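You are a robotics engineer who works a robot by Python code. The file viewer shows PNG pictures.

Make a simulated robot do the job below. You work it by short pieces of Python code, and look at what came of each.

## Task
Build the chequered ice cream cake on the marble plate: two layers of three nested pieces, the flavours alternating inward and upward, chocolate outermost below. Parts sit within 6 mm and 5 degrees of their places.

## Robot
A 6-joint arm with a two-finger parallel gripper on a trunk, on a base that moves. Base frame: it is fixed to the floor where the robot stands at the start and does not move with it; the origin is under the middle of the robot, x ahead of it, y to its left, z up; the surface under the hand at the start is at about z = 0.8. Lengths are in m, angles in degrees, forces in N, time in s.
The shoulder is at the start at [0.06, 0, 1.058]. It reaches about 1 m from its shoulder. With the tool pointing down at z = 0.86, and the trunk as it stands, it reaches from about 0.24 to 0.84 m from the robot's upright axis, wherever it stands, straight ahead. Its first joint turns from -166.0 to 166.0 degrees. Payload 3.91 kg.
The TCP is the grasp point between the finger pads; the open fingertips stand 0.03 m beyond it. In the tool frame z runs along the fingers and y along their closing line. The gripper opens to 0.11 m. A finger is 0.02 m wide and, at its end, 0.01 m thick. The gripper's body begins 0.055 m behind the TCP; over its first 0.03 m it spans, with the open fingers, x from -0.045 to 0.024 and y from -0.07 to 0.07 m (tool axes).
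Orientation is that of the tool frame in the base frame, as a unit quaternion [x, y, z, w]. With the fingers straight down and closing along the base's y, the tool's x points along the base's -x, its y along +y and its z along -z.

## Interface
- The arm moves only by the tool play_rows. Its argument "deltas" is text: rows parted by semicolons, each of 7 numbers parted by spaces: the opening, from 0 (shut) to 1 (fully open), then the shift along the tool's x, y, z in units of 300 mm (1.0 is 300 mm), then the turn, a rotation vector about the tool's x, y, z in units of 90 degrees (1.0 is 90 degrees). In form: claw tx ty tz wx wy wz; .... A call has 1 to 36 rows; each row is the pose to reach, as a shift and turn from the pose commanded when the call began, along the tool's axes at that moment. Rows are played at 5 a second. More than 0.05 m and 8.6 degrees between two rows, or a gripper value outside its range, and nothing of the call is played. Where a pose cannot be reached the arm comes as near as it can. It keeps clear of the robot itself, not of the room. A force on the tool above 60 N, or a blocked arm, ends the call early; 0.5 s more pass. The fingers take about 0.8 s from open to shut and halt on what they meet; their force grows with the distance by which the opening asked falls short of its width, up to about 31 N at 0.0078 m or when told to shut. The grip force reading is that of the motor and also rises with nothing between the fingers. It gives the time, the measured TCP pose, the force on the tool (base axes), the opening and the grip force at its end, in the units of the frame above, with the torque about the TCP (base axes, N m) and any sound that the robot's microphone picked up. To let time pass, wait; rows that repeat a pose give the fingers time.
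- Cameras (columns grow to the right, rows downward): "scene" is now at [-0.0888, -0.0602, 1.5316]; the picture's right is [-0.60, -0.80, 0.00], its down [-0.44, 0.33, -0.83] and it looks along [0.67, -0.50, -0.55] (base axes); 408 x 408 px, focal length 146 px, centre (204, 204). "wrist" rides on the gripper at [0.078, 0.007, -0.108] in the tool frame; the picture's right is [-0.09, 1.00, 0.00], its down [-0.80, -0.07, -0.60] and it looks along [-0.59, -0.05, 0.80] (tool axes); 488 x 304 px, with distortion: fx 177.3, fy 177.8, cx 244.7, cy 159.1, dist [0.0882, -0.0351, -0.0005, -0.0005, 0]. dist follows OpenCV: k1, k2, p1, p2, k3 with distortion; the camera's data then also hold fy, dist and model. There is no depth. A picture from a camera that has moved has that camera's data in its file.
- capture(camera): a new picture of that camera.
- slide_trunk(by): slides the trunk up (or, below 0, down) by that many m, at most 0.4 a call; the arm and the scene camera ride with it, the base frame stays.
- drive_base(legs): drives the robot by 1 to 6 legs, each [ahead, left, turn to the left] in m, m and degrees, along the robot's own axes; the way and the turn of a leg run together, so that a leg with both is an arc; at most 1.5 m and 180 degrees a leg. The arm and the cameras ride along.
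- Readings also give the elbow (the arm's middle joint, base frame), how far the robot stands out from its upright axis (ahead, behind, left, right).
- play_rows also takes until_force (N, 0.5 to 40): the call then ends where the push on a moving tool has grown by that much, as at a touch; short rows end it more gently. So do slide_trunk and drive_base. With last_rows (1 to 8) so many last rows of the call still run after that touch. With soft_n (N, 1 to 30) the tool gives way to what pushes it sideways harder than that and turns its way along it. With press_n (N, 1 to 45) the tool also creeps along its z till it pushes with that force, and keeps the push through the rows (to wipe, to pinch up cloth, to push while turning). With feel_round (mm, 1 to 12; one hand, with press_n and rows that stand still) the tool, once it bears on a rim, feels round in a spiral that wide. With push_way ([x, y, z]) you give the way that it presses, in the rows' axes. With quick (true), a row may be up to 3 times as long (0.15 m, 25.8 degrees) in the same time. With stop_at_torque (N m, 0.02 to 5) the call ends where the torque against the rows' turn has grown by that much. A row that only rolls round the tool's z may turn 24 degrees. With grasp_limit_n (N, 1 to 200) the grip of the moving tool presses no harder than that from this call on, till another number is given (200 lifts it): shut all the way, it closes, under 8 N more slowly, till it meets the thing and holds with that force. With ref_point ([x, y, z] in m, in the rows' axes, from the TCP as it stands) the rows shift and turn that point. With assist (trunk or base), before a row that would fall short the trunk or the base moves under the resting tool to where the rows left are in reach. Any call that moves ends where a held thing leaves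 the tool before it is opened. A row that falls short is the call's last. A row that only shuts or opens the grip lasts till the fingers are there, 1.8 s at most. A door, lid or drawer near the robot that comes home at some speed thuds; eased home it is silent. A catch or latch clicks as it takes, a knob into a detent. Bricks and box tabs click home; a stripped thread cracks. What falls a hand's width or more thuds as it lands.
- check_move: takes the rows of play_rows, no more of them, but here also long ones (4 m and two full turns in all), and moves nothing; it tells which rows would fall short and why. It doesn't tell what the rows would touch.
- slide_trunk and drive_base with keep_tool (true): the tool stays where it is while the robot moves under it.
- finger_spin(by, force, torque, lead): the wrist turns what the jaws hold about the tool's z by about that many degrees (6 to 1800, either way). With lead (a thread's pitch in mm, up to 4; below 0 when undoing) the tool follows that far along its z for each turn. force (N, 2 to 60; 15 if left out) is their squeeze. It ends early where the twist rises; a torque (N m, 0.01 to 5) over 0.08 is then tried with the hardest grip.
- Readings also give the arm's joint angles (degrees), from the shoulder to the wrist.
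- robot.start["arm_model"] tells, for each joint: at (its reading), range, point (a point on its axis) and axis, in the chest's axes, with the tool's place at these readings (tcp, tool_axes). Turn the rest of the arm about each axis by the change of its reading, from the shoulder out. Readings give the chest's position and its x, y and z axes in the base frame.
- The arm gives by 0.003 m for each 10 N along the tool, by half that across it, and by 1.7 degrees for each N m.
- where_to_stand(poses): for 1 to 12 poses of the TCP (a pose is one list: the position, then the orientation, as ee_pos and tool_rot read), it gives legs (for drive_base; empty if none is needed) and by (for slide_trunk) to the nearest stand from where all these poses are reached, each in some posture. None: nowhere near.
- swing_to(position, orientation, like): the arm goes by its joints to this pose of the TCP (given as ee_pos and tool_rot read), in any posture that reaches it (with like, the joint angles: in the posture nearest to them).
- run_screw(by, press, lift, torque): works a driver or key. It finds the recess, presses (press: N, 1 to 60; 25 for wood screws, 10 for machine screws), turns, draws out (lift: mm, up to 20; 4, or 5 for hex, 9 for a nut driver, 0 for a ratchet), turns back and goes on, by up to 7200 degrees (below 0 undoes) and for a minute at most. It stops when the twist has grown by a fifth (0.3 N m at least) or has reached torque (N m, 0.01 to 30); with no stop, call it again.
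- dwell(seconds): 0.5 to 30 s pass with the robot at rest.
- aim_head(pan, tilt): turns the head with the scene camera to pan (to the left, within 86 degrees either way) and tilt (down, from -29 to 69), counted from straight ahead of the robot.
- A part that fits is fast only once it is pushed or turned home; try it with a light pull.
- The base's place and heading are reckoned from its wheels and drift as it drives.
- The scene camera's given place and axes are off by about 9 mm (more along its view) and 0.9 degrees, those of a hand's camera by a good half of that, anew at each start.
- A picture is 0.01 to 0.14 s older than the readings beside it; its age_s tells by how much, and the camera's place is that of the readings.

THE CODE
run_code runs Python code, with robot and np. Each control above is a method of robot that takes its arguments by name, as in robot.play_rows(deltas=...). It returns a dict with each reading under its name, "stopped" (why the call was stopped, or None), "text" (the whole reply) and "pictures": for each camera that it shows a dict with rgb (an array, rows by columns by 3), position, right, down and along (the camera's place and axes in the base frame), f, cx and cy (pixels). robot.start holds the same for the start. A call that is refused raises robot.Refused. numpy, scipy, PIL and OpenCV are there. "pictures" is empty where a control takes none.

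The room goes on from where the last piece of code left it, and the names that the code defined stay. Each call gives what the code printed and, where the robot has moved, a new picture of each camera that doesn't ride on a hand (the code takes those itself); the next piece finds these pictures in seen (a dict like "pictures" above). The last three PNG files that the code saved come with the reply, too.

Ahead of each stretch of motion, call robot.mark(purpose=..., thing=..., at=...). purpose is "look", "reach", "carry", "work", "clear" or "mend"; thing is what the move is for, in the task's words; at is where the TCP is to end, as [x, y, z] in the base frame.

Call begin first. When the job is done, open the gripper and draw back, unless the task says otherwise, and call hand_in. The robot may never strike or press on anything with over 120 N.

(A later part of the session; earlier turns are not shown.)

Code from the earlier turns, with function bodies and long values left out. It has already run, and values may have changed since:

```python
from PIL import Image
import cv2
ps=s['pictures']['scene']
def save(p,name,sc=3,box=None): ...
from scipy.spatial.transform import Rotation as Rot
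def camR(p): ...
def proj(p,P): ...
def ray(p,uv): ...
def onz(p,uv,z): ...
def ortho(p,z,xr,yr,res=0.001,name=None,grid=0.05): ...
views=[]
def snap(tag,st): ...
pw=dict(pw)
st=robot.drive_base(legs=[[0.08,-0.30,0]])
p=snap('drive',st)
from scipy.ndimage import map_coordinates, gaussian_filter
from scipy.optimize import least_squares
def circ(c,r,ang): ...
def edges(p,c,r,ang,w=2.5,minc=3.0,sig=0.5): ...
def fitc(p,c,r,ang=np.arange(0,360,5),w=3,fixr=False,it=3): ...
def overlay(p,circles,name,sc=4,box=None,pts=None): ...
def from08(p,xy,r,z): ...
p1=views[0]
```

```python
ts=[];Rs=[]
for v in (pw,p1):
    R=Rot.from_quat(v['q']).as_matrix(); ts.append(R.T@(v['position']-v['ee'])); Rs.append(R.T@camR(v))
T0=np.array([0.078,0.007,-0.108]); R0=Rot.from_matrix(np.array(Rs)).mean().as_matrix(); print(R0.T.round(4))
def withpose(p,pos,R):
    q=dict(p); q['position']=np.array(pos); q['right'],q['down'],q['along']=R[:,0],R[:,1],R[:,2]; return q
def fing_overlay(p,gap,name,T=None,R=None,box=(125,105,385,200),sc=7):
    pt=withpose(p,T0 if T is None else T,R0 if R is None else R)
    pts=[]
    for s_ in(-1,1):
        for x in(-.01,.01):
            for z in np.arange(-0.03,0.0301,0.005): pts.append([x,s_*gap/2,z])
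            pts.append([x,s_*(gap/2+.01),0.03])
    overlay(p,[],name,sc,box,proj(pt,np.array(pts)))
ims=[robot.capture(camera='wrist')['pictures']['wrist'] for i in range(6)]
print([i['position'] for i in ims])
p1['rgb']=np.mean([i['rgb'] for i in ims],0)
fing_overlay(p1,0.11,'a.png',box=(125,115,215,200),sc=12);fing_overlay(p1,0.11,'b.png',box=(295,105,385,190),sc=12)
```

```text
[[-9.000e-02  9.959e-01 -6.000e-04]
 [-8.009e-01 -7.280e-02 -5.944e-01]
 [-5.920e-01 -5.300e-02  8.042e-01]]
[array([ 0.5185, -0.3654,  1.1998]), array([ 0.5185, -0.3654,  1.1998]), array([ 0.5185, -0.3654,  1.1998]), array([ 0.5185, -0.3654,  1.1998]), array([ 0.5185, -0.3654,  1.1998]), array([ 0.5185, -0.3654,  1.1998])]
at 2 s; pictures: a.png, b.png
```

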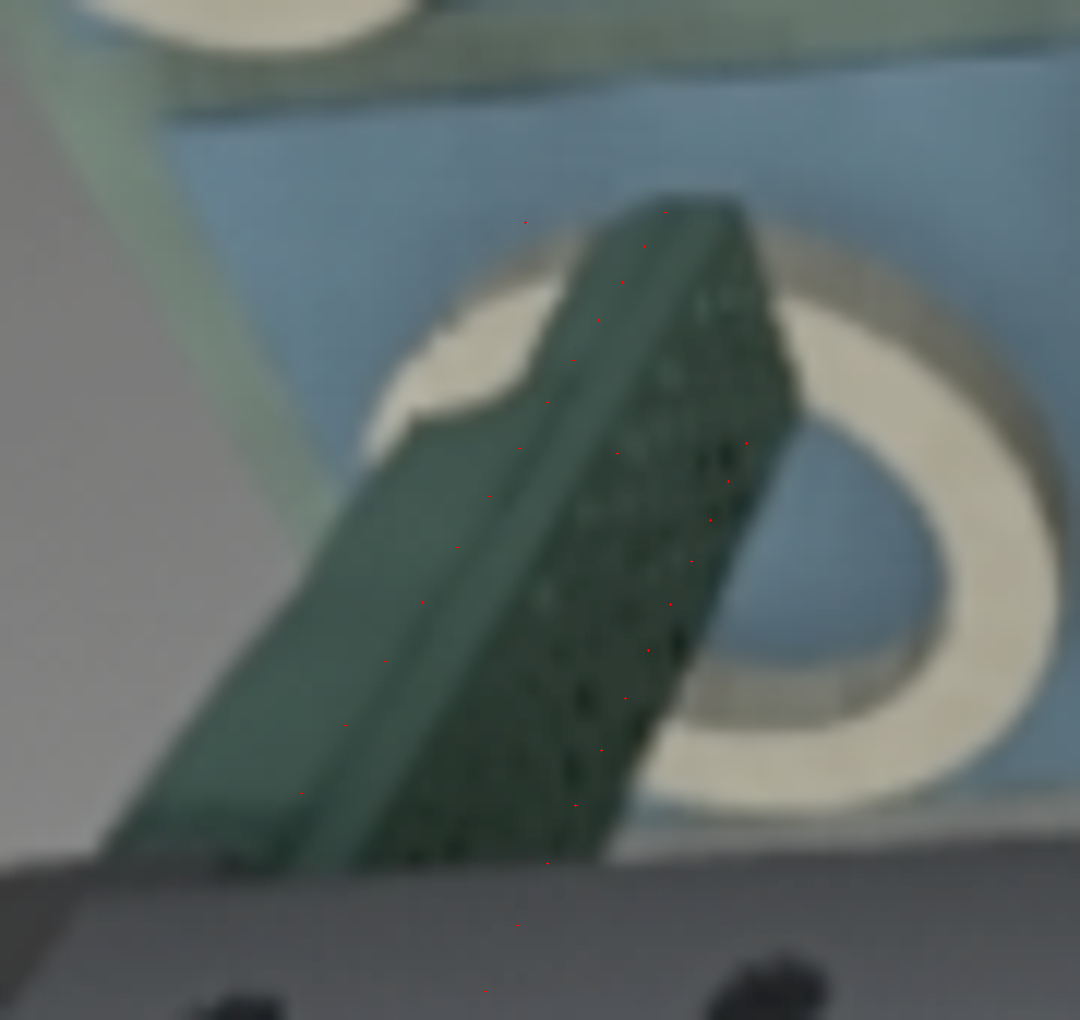

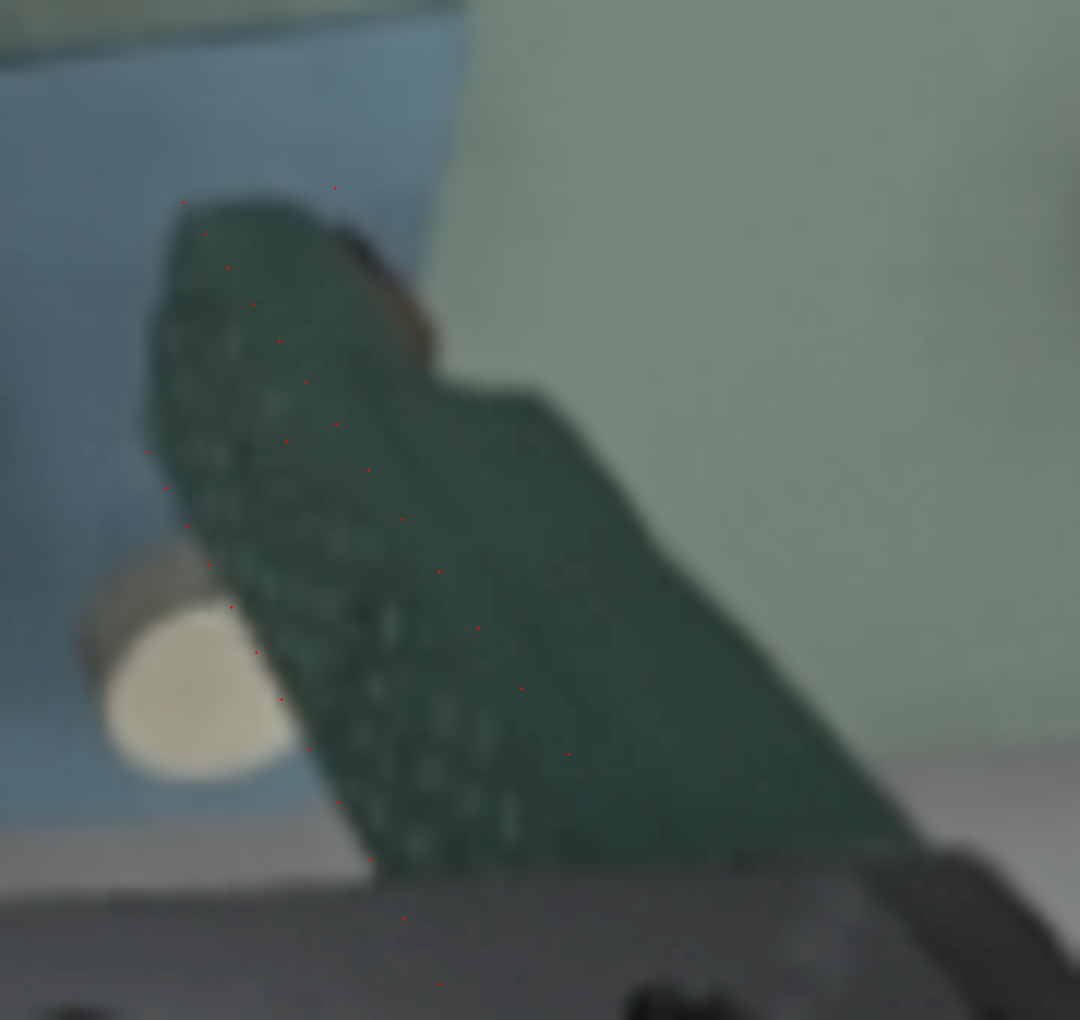

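```python
RD=Rot.from_quat([0,1,0,0])
cmd={'p':np.array([0.5962,-0.3724,1.0913]),'R':Rot.from_euler('z',0.45,degrees=True)*RD,'g':0.11}
log=[]
def rows_for(P,Rl,G):
    out=[]
    for p_,r_,g_ in zip(P,Rl,G):
        t=cmd['R'].inv().apply(p_-cmd['p'])/0.3; w_=(cmd['R'].inv()*r_).as_rotvec()/(np.pi/2)
        out.append('%.4f '%np.clip(g_/0.11,0,1)+' '.join('%.6f'%v for v in np.r_[t,w_]))
    return '; '.join(out)
def plan(pos,via=(),R=None,g=None,step=0.04,nmin=3,gspan=(0,0.8),rad=0.04):
    W=[cmd['p']]+[np.array(v,float) for v in via]+[np.array(pos,float)]
    pts=[W[0]]
    for i in range(1,len(W)-1):
        a,b,c=W[i-1],W[i],W[i+1]; la,lc=np.linalg.norm(b-a),np.linalg.norm(c-b)
        A=b+(a-b)/la*min(rad,la*0.5); C=b+(c-b)/lc*min(rad*1.5,lc*0.5)
        for t in np.linspace(0,1,12): pts.append((1-t)**2*A+2*t*(1-t)*b+t*t*C)
    pts.append(W[-1]); pts=np.array(pts); s=np.r_[0,np.cumsum(np.linalg.norm(np.diff(pts,axis=0),axis=1)+1e-9)]
    R=cmd['R'] if R is None else R; dv=(cmd['R'].inv()*R).as_rotvec()
    n=int(max(nmin,np.ceil(s[-1]*np.pi/2/step),np.ceil(np.degrees(np.linalg.norm(dv))*np.pi/2/8)))
    tt=np.arange(1,n+1)/n; u=(1-np.cos(np.pi*tt))/2
    P=np.stack([np.interp(u*s[-1],s,pts[:,k]) for k in range(3)],1)
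    Rl=[cmd['R']*Rot.from_rotvec(dv*x) for x in u]
    g=cmd['g'] if g is None else g
    G=cmd['g']+(g-cmd['g'])*np.clip((tt-gspan[0])/(gspan[1]-gspan[0]),0,1)
    return list(P),Rl,list(G)
def play(P,Rl,G,**kw):
    global st
    st=robot.play_rows(deltas=rows_for(P,Rl,G),**kw)
    cmd.update(p=np.array(P[-1]),R=Rl[-1],g=G[-1])
    e=np.array(st['ee_pos'])-cmd['p']; er=np.degrees((Rot.from_quat(st['tool_rot'])*cmd['R'].inv()).as_rotvec())
    log.append((dict(cmd),{k:v for k,v in st.items() if k!='pictures'}))
    print('t',st['clock'],'ee',st['ee_pos'],'err mm',(e*1000).round(1),'deg',er.round(2),'F',st['force'],'T',st['wrist_torque'],'gap',st['finger_gap'],'grip',st['grip_force'],'stopped',st['stopped'])
    extra=[l for l in st['text'].split('\n') if l.split(':')[0] not in robot.start]
    if extra: print(extra)
    return st
def go(pos,via=(),R=None,g=None,step=0.04,nmin=3,gspan=(0,0.8),rad=0.04,**kw):
    return play(*plan(pos,via,R,g,step,nmin,gspan,rad),**kw)
def snap(tag,n=4):
    ims=[robot.capture(camera='wrist')['pictures']['wrist'] for i in range(n+1)][1:]
    p=dict(ims[-1]); p['rgb']=np.mean([i['rgb'] for i in ims],0)
    p.update(tag=tag,ee=np.array(st['ee_pos']),q=np.array(st['tool_rot']),gap=st['finger_gap'],cmd=dict(cmd)); views.append(p); return p
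p1['cmd']=dict(cmd)
tgt=[0.783,-0.400,0.895]
print(robot.check_move(deltas=rows_for([np.array(x) for x in [tgt,(0.783,-0.4,0.84),(0.82,-0.21,0.85),(0.82,-0.21,0.93),(0.79,-0.60,0.85),(0.79,-0.60,0.93),(0.55,-0.37,0.85)]],[cmd['R']]*7,[0.05]*7))['text'])
robot.mark(purpose='reach',thing='chocolate outer ring',at=tgt)
go(tgt,via=[(0.775,-0.399,0.95)],g=0.05,step=0.045)
p2=snap('CL_pre'); save(p2,'w.png',3)
```

```text
every row is in reach
t 5.3 ee [0.7813, -0.3993, 0.8958] err mm [-1.7  0.7  0.8] deg [-0.12  0.11  0.01] F [0.1, 1.9, 0.1] T [0.0, 0.0, 0.0] gap 0.0499 grip 0.0 stopped None
["joints allow a turn about the tool's z of: [170.0, -160.0]"]
at 5 s; pictures: scene, w.png
```

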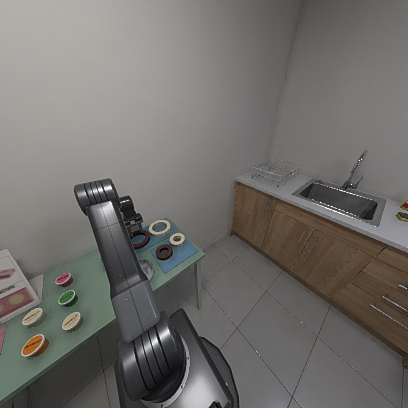

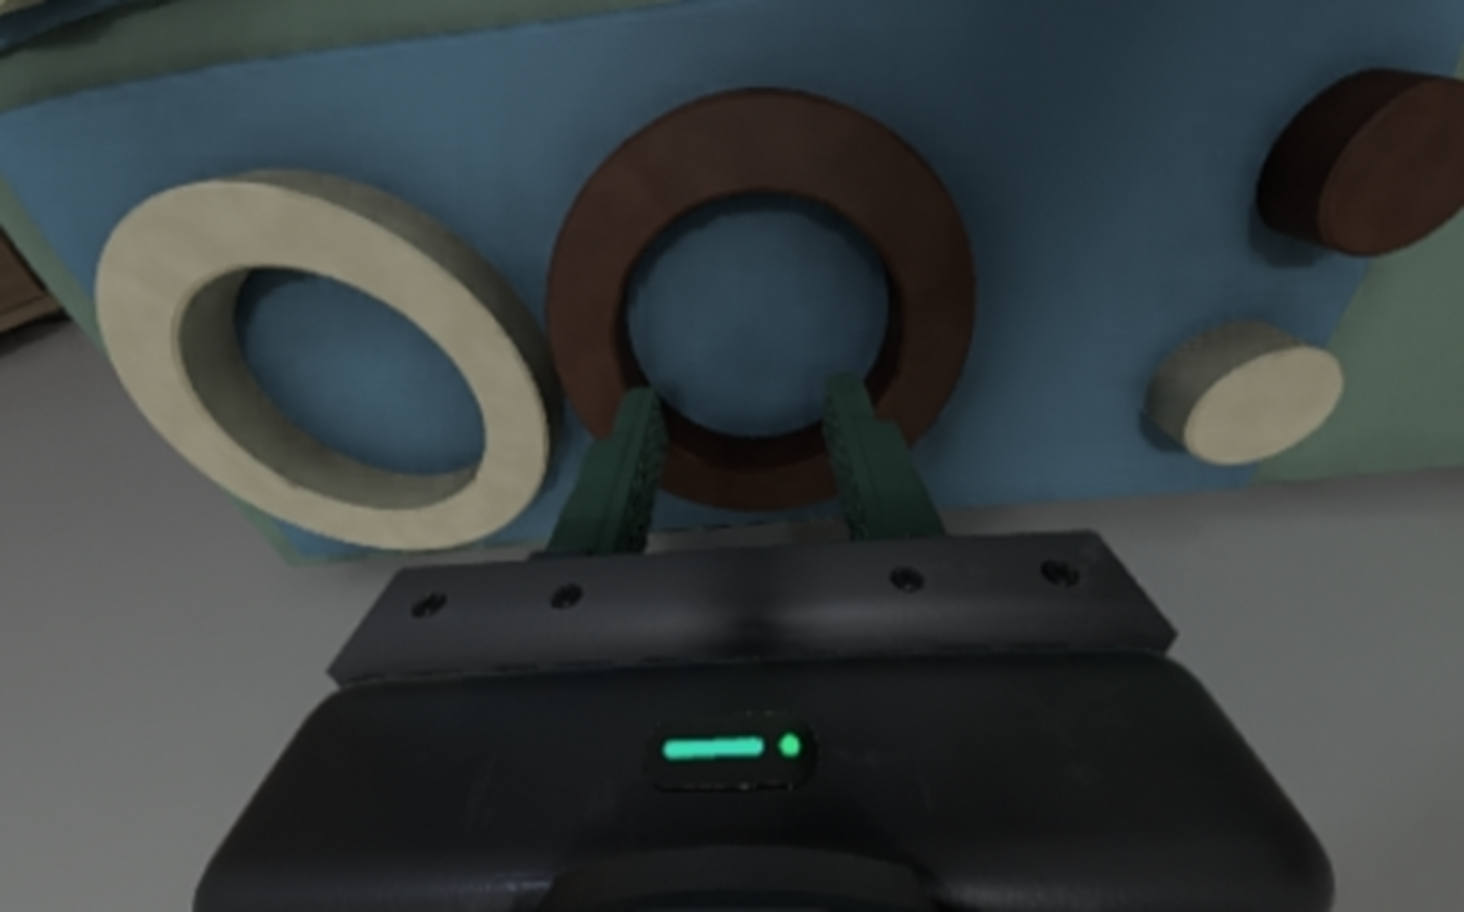

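```python
print(st['text']); print({k:v for k,v in p2.items() if k not in('rgb',)})
ortho(p2,0.83,(0.65,0.92),(-0.72,-0.12),0.0005,'a.png'); ortho(p1,0.83,(0.65,0.92),(-0.72,-0.12),0.0005,'b.png')
save(seen['scene'],'s.png',10,(95,190,215,300))
```

```text
clock: 5.3
ee_pos: [0.7813, -0.3993, 0.8958]
tool_rot: [-0.004, 1.0, -0.001, -0.001]
force: [0.1, 1.9, 0.1]
wrist_torque: [0.0, 0.0, 0.0]
finger_gap: 0.0499
grip_force: 0.0
joint angles: [3.8, 59.9, 0.0, 58.1, -0.3, 62.0, -3.7]
elbow: [0.489, -0.3187, 1.3174]
joints allow a turn about the tool's z of: [170.0, -160.0]
trunk travel left (down, up): [-0.473, 0.067]
robot x, y, heading: [0.081, -0.2985, 0.3]
stands out: [0.747, 0.28, 0.28, 0.28]
chest position: [0.0842, -0.2956, 1.0582]
chest axes: [[1.0, 0.0068, -0.0018], [-0.0068, 1.0, 0.0003], [0.0018, -0.0002, 1.0]]
head pan, tilt: [-37.0, 33.4]
{'position': array([ 0.7031, -0.3922,  1.0051]), 'right': array([ 0.082 ,  0.9966, -0.0048]), 'down': array([ 0.8032, -0.0632,  0.5923]), 'along': array([ 0.59  , -0.0525, -0.8057]), 'f': 177.3, 'cx': 244.7, 'cy': 159.1, 'fy': 177.8, 'dist': array([ 0.0882, -0.0351, -0.0005, -0.0005,  0.    ]), 'model': 'radial', 'age_s': 0.13, 'tag': 'CL_pre', 'ee': array([ 0.7813, -0.3993,  0.8958]), 'q': array([-0.004,  1.   , -0.001, -0.001]), 'gap': 0.0499, 'cmd': {'p': array([ 0.783, -0.4  ,  0.895]), 'R': Rotation.from_matrix(array([[-0.99996916, -0.0078539 ,  0.        ],
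                            [-0.0078539 ,  0.99996916,  0.        ],
                            [-0.        ,  0.        , -1.        ]])), 'g': np.float64(0.05)}}
at 5 s; pictures: a.png, b.png, s.png
```

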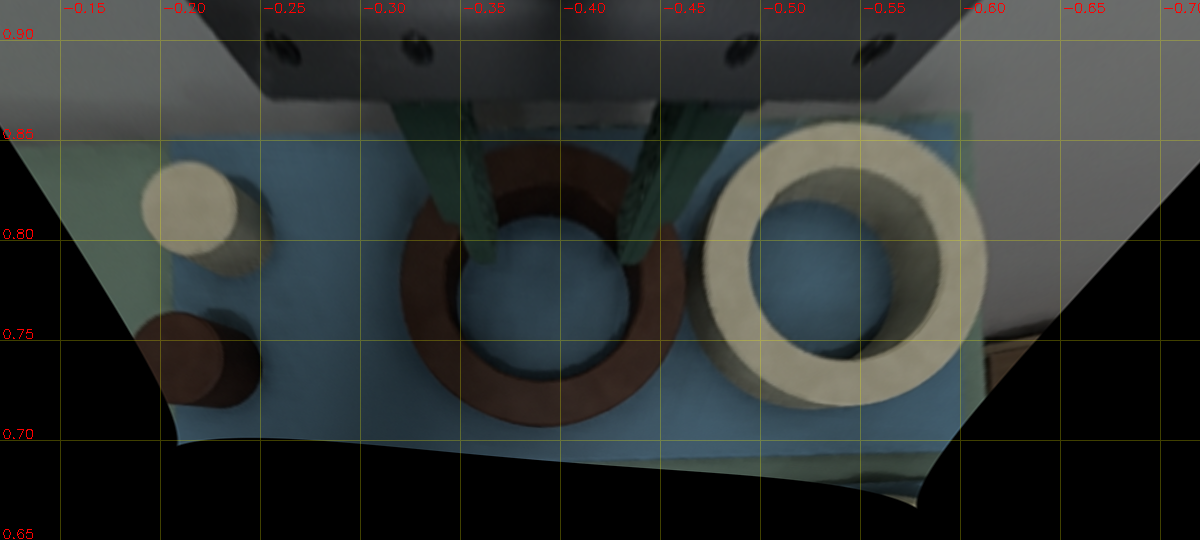

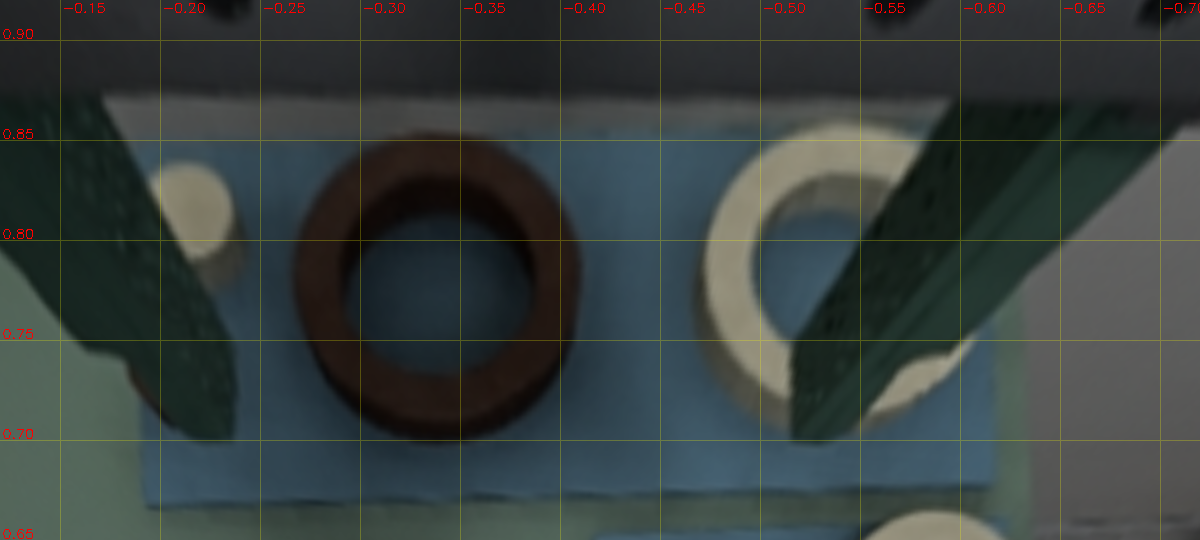

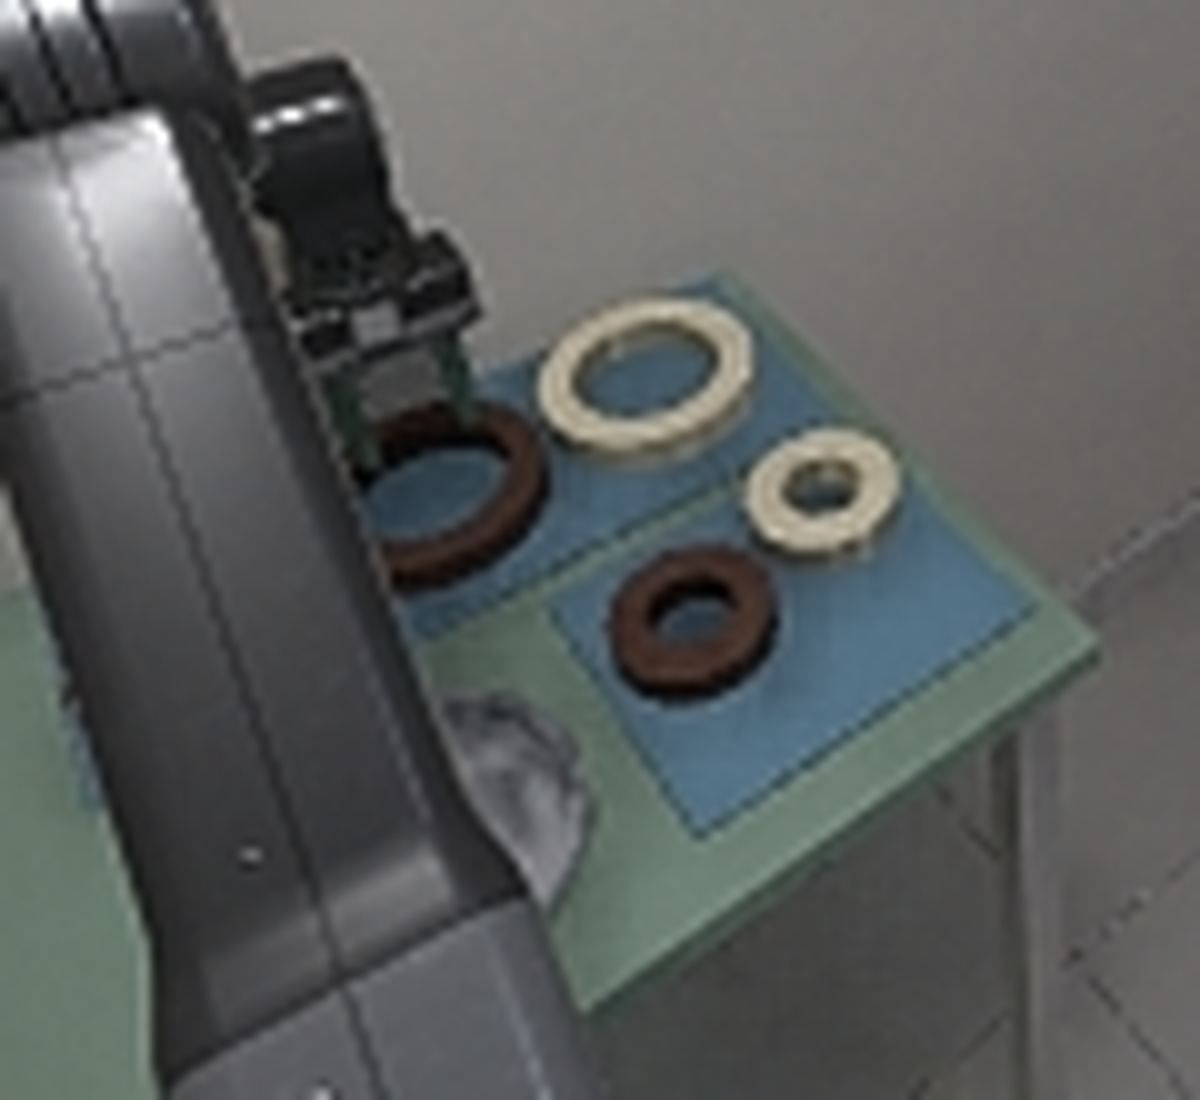

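```python
import time
c,r,e,m=fitc(p2,(0.778,-0.391,0.83),0.071); print(c,r,len(e),m)
time.sleep(1.0)
p3=snap('tmp'); views.pop()
c,r,e,m=fitc(p3,(0.778,-0.391,0.83),0.071); print(c,r,len(e),m)
p2['rgb']=(p2['rgb']+p3['rgb'])/2
fing_overlay(p2,0.05,'a.png',box=(185,115,315,190),sc=12)
```

```text
[ 0.77827174 -0.39119094  0.83      ] 0.07144429621237773 63 0.00019349775585041085
[ 0.77826421 -0.39119571  0.83      ] 0.07144670104498342 63 0.00016861987435668607
at 5 s; pictures: a.png
```

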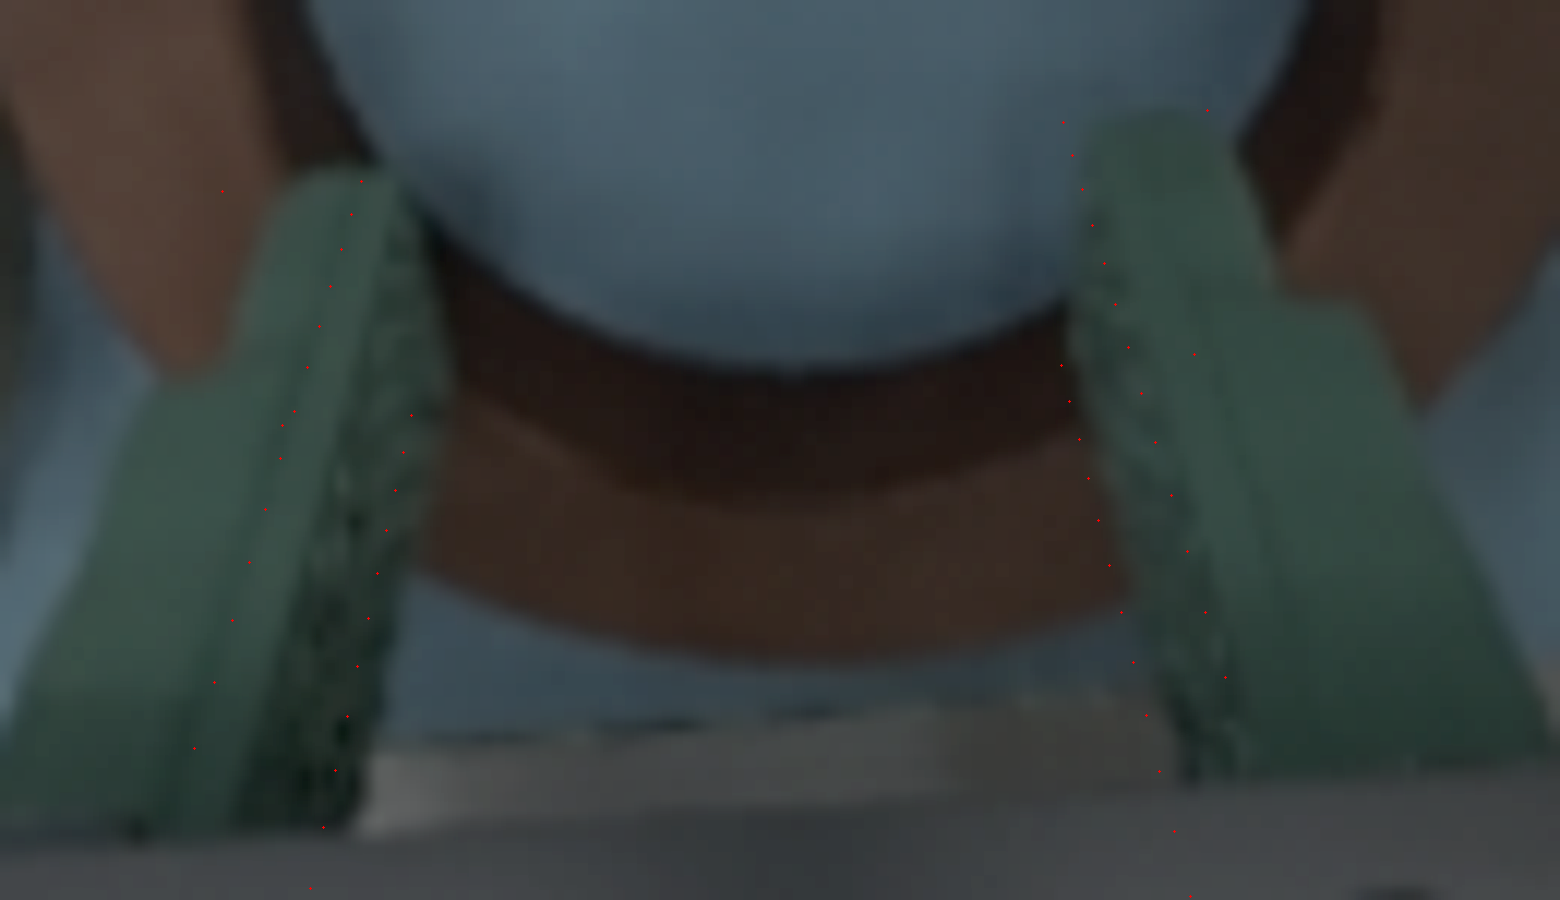

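```python
FING=[(0.11,-1,1,186.0,131.0),(0.11,-1,-1,191.7,148.25),(0.11,1,1,309.75,121.6),(0.11,1,-1,306.4,139.9),
      (0.05,-1,1,217.2,128.7),(0.05,-1,-1,222.3,146.6),(0.05,1,1,275.3,124.5),(0.05,1,-1,273.5,142.4)]
X={}; PR={}
def par(k,v,s=None):
    X[k]=float(v)
    if s: PR[k]=(float(v),s)
for k in 'xyz': par('ht'+k,0,0.005); par('hr'+k,0,np.radians(0.5))
par('fw',0.009,0.001); par('fz',0.03,0.0007)
par('zm',0.804,0.01); par('h',0.025,0.005); par('zp',0.808,0.01); par('hrim',0.004,0.003)
for k,v in dict(Lo=.0715,Li=.049,Mo=.0475,Mi=.025,Co=.023,Po=.087,Pi=.077).items(): par(k,v,0.003)
OBJ={}
def addobj(n,typ,x,y,lev):
    OBJ[n]=(typ,lev); par(n+'x',x,0.02); par(n+'y',y,0.02)
addobj('CL0','L',.7825,-.338,'m'); addobj('CL','L',.7783,-.3912,'m'); addobj('VL','L',.788,-.542,'m'); addobj('VM','M',.617,-.5874,'m'); addobj('CM','M',.5818,-.4822,'m')
addobj('VC','C',.8155,-.214,'m'); addobj('CC','C',.741,-.208,'m'); addobj('PL','P',.5524,-.3105,'p')
def zbt(n,X):
    typ,lev=OBJ[n]
    if typ=='P': return X['zp'],X['zp']+X['hrim']
    zb={'m':X['zm'],'1':X['zp'],'2':X['zp']+X['h']}[lev]; return zb,zb+X['h']
def cdef(n,io,tb,X):
    return np.array([X[n+'x'],X[n+'y'],zbt(n,X)[tb=='t']]),X[OBJ[n][0]+io]
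def handeye(X): return T0+np.array([X['ht'+k] for k in 'xyz']), Rot.from_rotvec([X['hr'+k] for k in 'xyz']).as_matrix()@R0
def toolpose(v,X):
    if 'tp' not in v:
        Ra=Rot.from_quat(v['q']); Rb=Rot.from_matrix(camR(v)@R0.T); R=Rot.concatenate([Ra,Rb]).mean().as_matrix()
        v['tR']=R; v['tp']=(v['ee']+v['position']-R@T0)/2
    t=v['tag']
    return v['tp']+np.array([X.get(t+'_t'+k,0) for k in 'xyz']), Rot.from_rotvec([X.get(t+'_r'+k,0) for k in 'xyz']).as_matrix()@v['tR']
def cal(v,X_=None):
    X_=X if X_ is None else X_
    T,R=handeye(X_); tp,tR=toolpose(v,X_); return withpose(v,tp+tR@T,tR@R)
def mkmask(v):
    m=np.zeros((304,488),np.uint8)
    cv2.fillPoly(m,[np.array([(120,184),(378,172),(404,208),(448,285),(448,304),(60,304),(62,290),(101,220)])],1)
    pt=withpose(v,*handeye(X)); g=v['gap']
    for s_ in(-1,1):
        P=[[x,s_*(g/2+d),z] for x in(-.011,.011) for d,z in((-.001,.031),(.011,.031),(-.001,-.05),(.022,-.05),(.015,.01))]
        cv2.fillConvexPoly(m,cv2.convexHull(proj(pt,np.array(P)).round().astype(np.int32)),1)
    v['mask']=cv2.dilate(m,np.ones((7,7),np.uint8))
    if 'xmask' in v: v['mask']=v['mask']|v['xmask']
def visible(o,P,names):
    ok=np.ones(len(P),bool); d=o-P; d/=np.linalg.norm(d,axis=1,keepdims=True)
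    for s_ in np.arange(0.001,0.12,0.001):
        Q=P+d*s_
        for n in names:
            typ=OBJ[n][0]; zb,zt=zbt(n,X); r=np.hypot(Q[:,0]-X[n+'x'],Q[:,1]-X[n+'y'])
            ok&=~((Q[:,2]>zb)&(Q[:,2]<zt)&(r<X[typ+'o'])&(r>X.get(typ+'i',-1)))
    return ok
OBS={}
def observe(v,names,w=2.5,sep=3.0,skip=(),sp=(0.0005,0.1)):
    v['names']=names; v['skip']=skip; t=v['tag']
    for k in 'xyz':
        if t+'_t'+k not in X: par(t+'_t'+k,0,sp[0]); par(t+'_r'+k,0,np.radians(sp[1]))
    mkmask(v); p=cal(v); ang=np.arange(0,360,1.); cs=[]
    for n in names:
        for io in ('o','i') if OBJ[n][0]!='C' else 'o':
            for tb in 'tb':
                c,r=cdef(n,io,tb,X); P=circ(c,r,ang); ok=visible(p['position'],P,names); cs.append((n,io,tb,c,r,ok,proj(p,P)))
    out=[]
    for i,(n,io,tb,c,r,ok,uv) in enumerate(cs):
        if (OBJ[n][0]=='P' and tb=='b' and io=='o') or (n,io,tb) in skip or n in skip: continue
        oth=np.concatenate([x[6][x[5]] for j,x in enumerate(cs) if j!=i]+[np.full((1,2),9e3)])
        dmin=np.linalg.norm(uv[:,None]-oth[None],axis=2).min(1)
        sel=ok&(dmin>sep)&(ang%(4 if r>0.03 else 6)==0)
        if sel.sum():
            e=edges(p,c,r,ang[sel],w,minc=2.5)
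            if len(e): out.append((n,io,tb,e,ray(withpose(p,[0,0,0],np.eye(3)),e)))
    OBS[t]=(v,out)
def resid_view(v,out,X_):
    p=cal(v,X_); R=camR(p); o=p['position']; rr=[]
    for n,io,tb,e,dc in out:
        c,r=cdef(n,io,tb,X_); d=dc@R.T; P=o+d*((c[2]-o[2])/d[:,2])[:,None]
        rr.append((np.linalg.norm(P[:,:2]-c[:2],axis=1)-r)/((o[2]-c[2])/177.))
    return rr
def solve(free=None,tags=None,verbose=True):
    keys=[k for k in X if free is None or k in free]; tags=tags or list(OBS)
    def f(x):
        X_=dict(X); X_.update(zip(keys,x/1000)); rr=[]
        for t in tags:
            r=np.concatenate(resid_view(*OBS[t],X_)+[np.zeros(0)])/0.5
            rr.append(0.6*np.sign(r)*np.sqrt(np.log1p(r*r)))
        pt=withpose(p1,*handeye(X_)); F=np.array(FING)
        rr.append(((proj(pt,np.stack([F[:,2]*X_['fw'],F[:,1]*F[:,0]/2,np.full(len(F),X_['fz'])],1))-F[:,3:])/0.7).ravel())
        rr.append(np.array([(X_[k]-PR[k][0])/PR[k][1] for k in keys if k in PR]))
        return np.concatenate(rr)
    s=least_squares(f,np.array([X[k] for k in keys])*1000,max_nfev=30); X.update(zip(keys,s.x/1000))
    sd=np.sqrt(np.diag(np.linalg.inv(s.jac.T@s.jac)))
    if verbose: print(' '.join('%s=%.1f(%.1f)'%(k,X[k]*1000,d) for k,d in zip(keys,sd) if verbose==2 or '_' not in k))
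def show(v,name,sc=4,box=None):
    out=OBS[v['tag']][1]
    overlay(cal(v),[cdef(n,io,tb,X) for n,io,tb,_,_ in out],name,sc,box,np.concatenate([o[3] for o in out]))
def report(v):
    for o,r in zip(OBS[v['tag']][1],resid_view(*OBS[v['tag']],X)): print(o[:3],len(r),'%.2f %.2f'%(np.median(r),np.median(np.abs(r))),end='; ')
    print()
solve(free=['htx','hty','htz'],tags=[])
for w_ in(4,2,1.5):
    observe(p1,['CL0','VL','VM','CM','VC','CC','PL'],min(w_,2.5)); observe(p2,['CL','VL','VC','CC'],w_*1.5,sep=max(3,w_*2))
    solve(verbose=2 if w_==1.5 else 0)
report(p1);report(p2); show(p1,'a.png'); show(p2,'b.png')
```

```text
htx=2.3(0.4) hty=-2.1(0.2) htz=-6.8(0.7)
htx=2.5(0.5) hrx=7.6(1.7) hty=-1.4(0.4) hry=-0.9(2.2) htz=-6.7(1.0) hrz=-6.3(3.6) fw=9.3(0.2) fz=30.2(0.7) zm=806.5(1.5) h=25.0(0.2) zp=809.5(8.1) hrim=4.1(3.0) Lo=73.4(0.3) Li=50.0(0.2) Mo=48.6(0.2) Mi=25.3(0.2) Co=23.9(0.2) Po=87.7(1.9) Pi=77.0(3.0) CL0x=784.3(1.0) CL0y=-340.5(0.6) CLx=778.2(0.8) CLy=-393.9(0.5) VLx=789.9(1.0) VLy=-549.9(0.8) VMx=618.6(1.0) VMy=-595.3(1.0) CMx=582.1(0.8) CMy=-488.3(0.8) VCx=815.2(1.2) VCy=-213.3(1.0) CCx=738.6(1.1) CCy=-207.1(1.0) PLx=550.5(1.2) PLy=-315.1(1.4) drive_tx=0.1(0.5) drive_rx=0.8(1.5) drive_ty=0.3(0.5) drive_ry=-0.4(1.5) drive_tz=-0.0(0.5) drive_rz=0.8(1.4) CL_pre_tx=-0.1(0.5) CL_pre_rx=-1.2(1.5) CL_pre_ty=-0.3(0.5) CL_pre_ry=0.4(1.5) CL_pre_tz=-0.0(0.5) CL_pre_rz=-0.2(1.5)
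('CL0', 'o', 't') 64 -0.14 0.24; ('CL0', 'o', 'b') 25 -0.10 0.11; ('CL0', 'i', 't') 70 -0.01 0.16; ('CL0', 'i', 'b') 32 -0.15 0.15; ('VL', 'o', 't') 21 -0.01 0.13; ('VL', 'o', 'b') 16 -0.01 0.07; ('VL', 'i', 't') 25 -0.16 0.16; ('VL', 'i', 'b') 10 0.00 0.15; ('VM', 'o', 't') 81 0.01 0.10; ('VM', 'o', 'b') 23 -0.01 0.09; ('VM', 'i', 't') 47 -0.11 0.12; ('VM', 'i', 'b') 19 -0.00 0.10; ('CM', 'o', 't') 56 -0.02 0.09; ('CM', 'o', 'b') 6 0.06 0.06; ('CM', 'i', 't') 43 0.02 0.10; ('CM', 'i', 'b') 19 0.02 0.02; ('VC', 'o', 't') 25 -0.13 0.25; ('VC', 'o', 'b') 13 0.01 0.13; ('PL', 'o', 't') 62 0.04 0.29; 
('CL', 'o', 't') 56 -0.04 0.16; ('CL', 'i', 't') 56 0.65 0.65; ('CL', 'i', 'b') 35 0.21 0.21; ('VL', 'o', 't') 72 0.07 0.13; ('VL', 'o', 'b') 23 -0.05 0.05; ('VL', 'i', 't') 85 -0.14 0.16; ('VL', 'i', 'b') 41 -0.08 0.13; ('VC', 'o', 't') 60 0.07 0.16; ('VC', 'o', 'b') 26 0.06 0.08; ('CC', 'o', 't') 40 0.01 0.10; ('CC', 'o', 'b') 28 -0.12 0.12;
at 5 s; pictures: a.png, b.png
```

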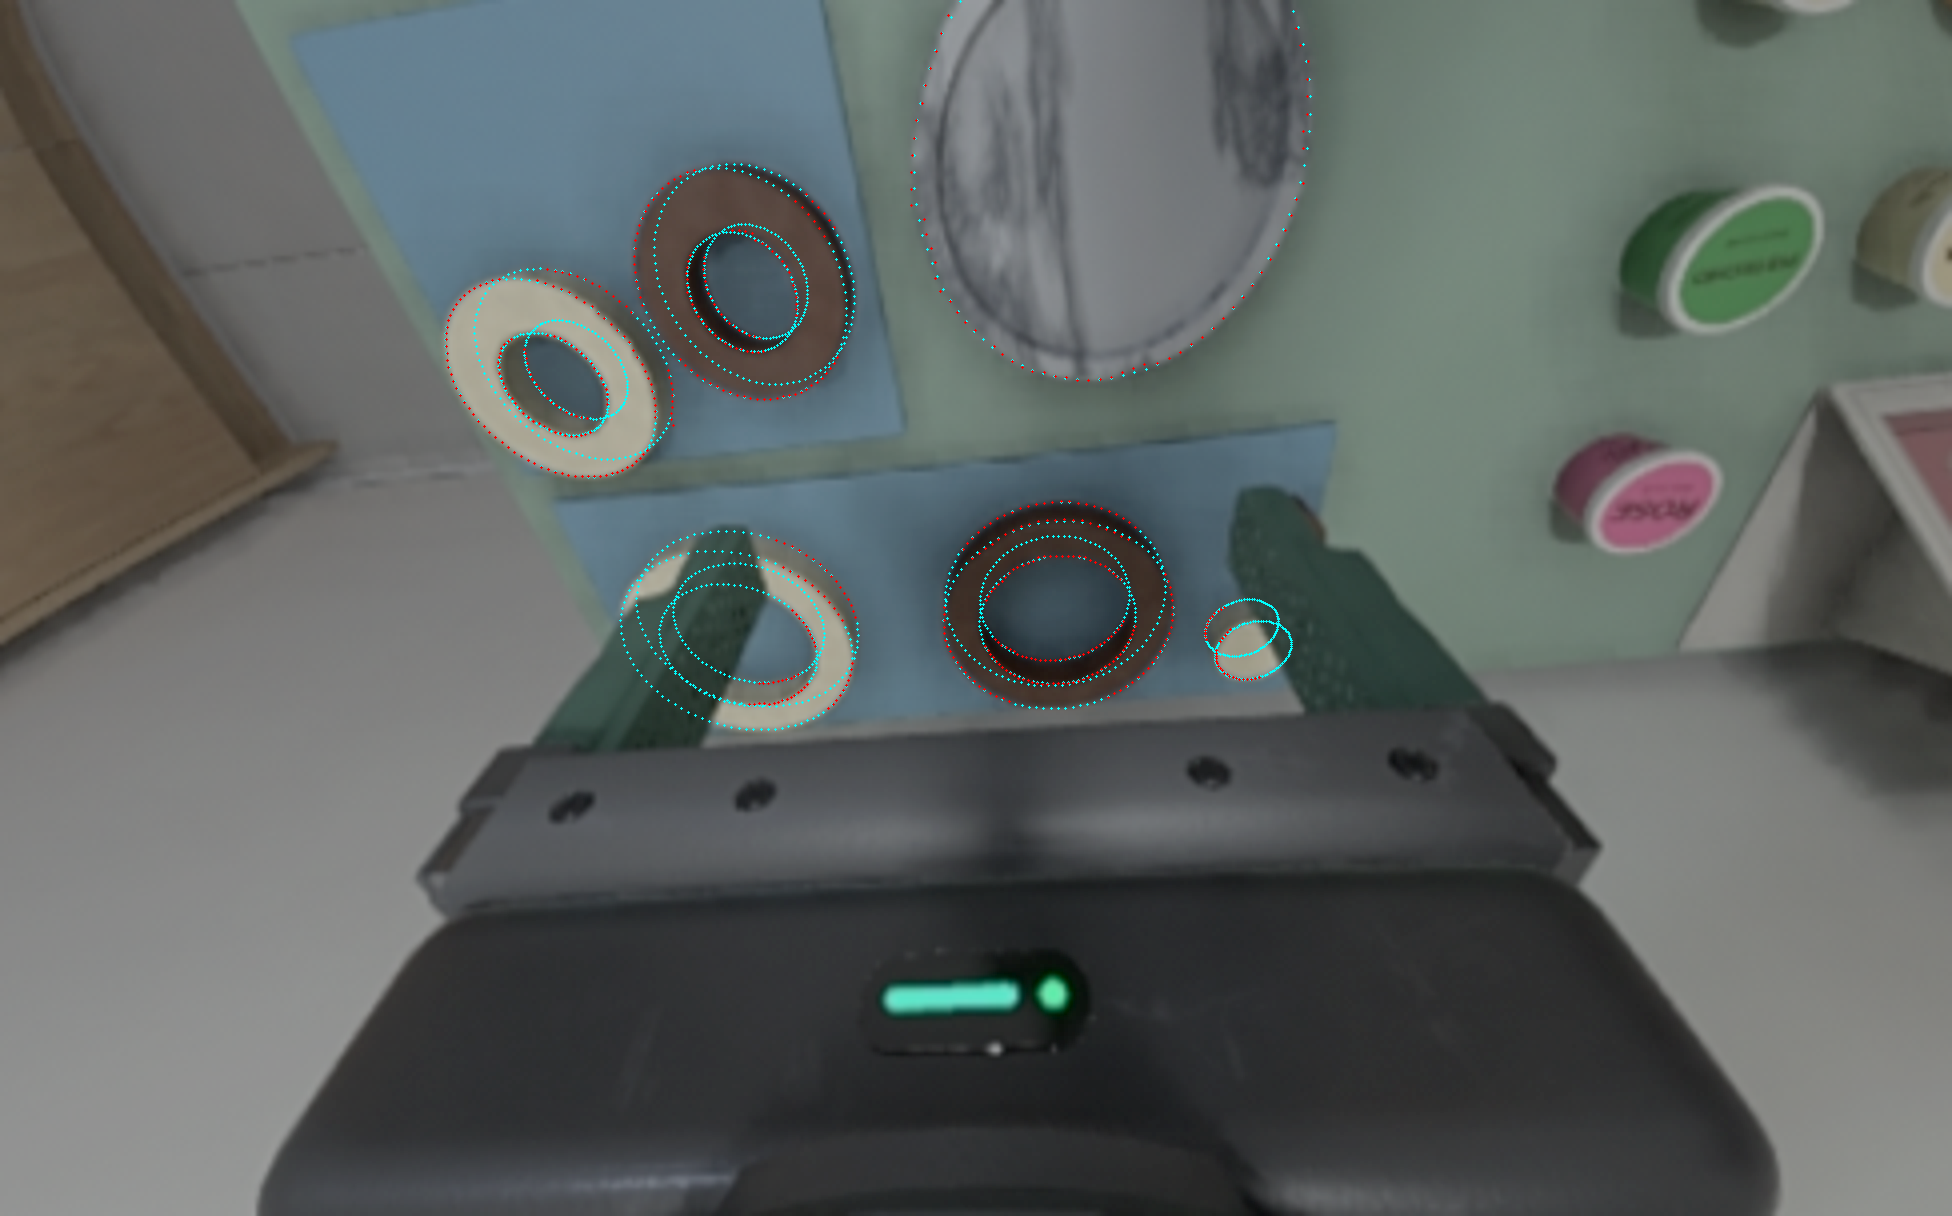

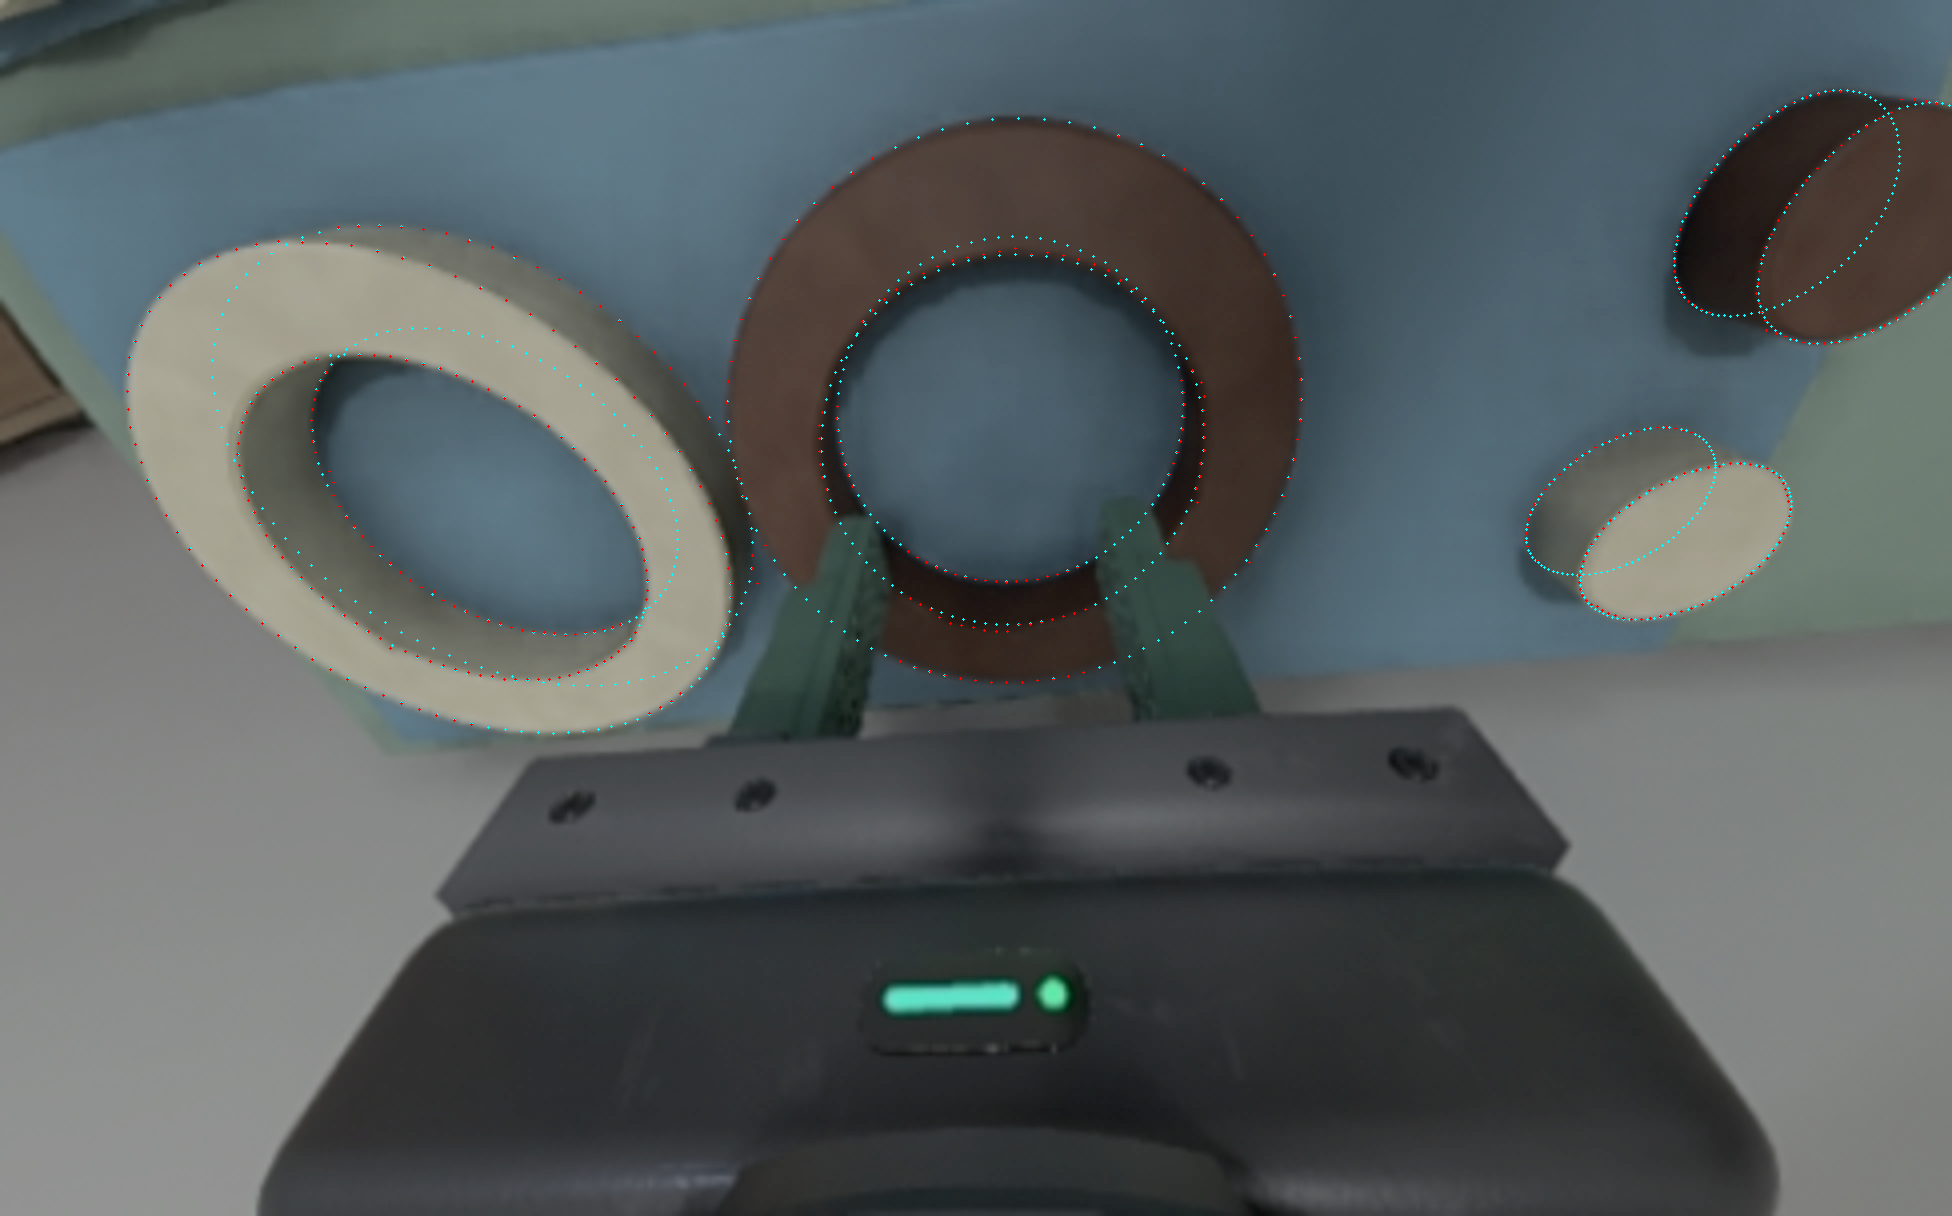

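```python
off=np.array([-0.0012,0.0004,0.0005])
tgt=np.array([X['CLx']-0.0005,X['CLy']+0.0612,0.8455])
robot.mark(purpose='reach',thing='chocolate outer ring',at=tgt.tolist())
go(tgt-off,via=[tgt-off+[0,0,0.042]],step=0.03,rad=0.04)
p=snap('CL_at'); 
for w_ in(5,2): observe(p,['CL','VL','VC','CC'],w_,sep=max(3,w_*1.5)); solve(verbose=w_==2)
print(toolpose(p,X)[0]); show(p,'a.png',3)
```

```text
t 6.8 ee [0.7765, -0.3315, 0.845] err mm [-2.4  1.6 -0. ] deg [-0.23  0.23  0.01] F [0.4, -0.1, -0.3] T [0.0, 0.01, 0.04] gap 0.0499 grip 0.0 stopped None
["joints allow a turn about the tool's z of: [170.0, -170.0]"]
htx=2.6(0.5) hrx=7.5(1.3) hty=-1.4(0.4) hry=-1.5(1.6) htz=-6.7(1.0) hrz=-5.5(3.3) fw=9.3(0.2) fz=30.1(0.7) zm=803.8(1.3) h=25.1(0.1) zp=809.6(8.1) hrim=4.1(3.0) Lo=74.1(0.3) Li=50.4(0.2) Mo=48.9(0.2) Mi=25.4(0.2) Co=24.1(0.1) Po=87.7(1.9) Pi=77.0(3.0) CL0x=785.9(0.8) CL0y=-340.1(0.5) CLx=779.7(0.7) CLy=-393.9(0.4) VLx=791.2(0.9) VLy=-551.1(0.8) VMx=618.7(1.0) VMy=-596.6(0.9) CMx=582.1(0.7) CMy=-488.8(0.7) VCx=817.1(1.0) VCy=-211.8(0.7) CCx=739.8(0.8) CCy=-205.5(0.7) PLx=550.2(1.1) PLy=-314.7(1.4)
[ 0.77640647 -0.33140849  0.84690531]
at 7 s; pictures: scene, a.png
```

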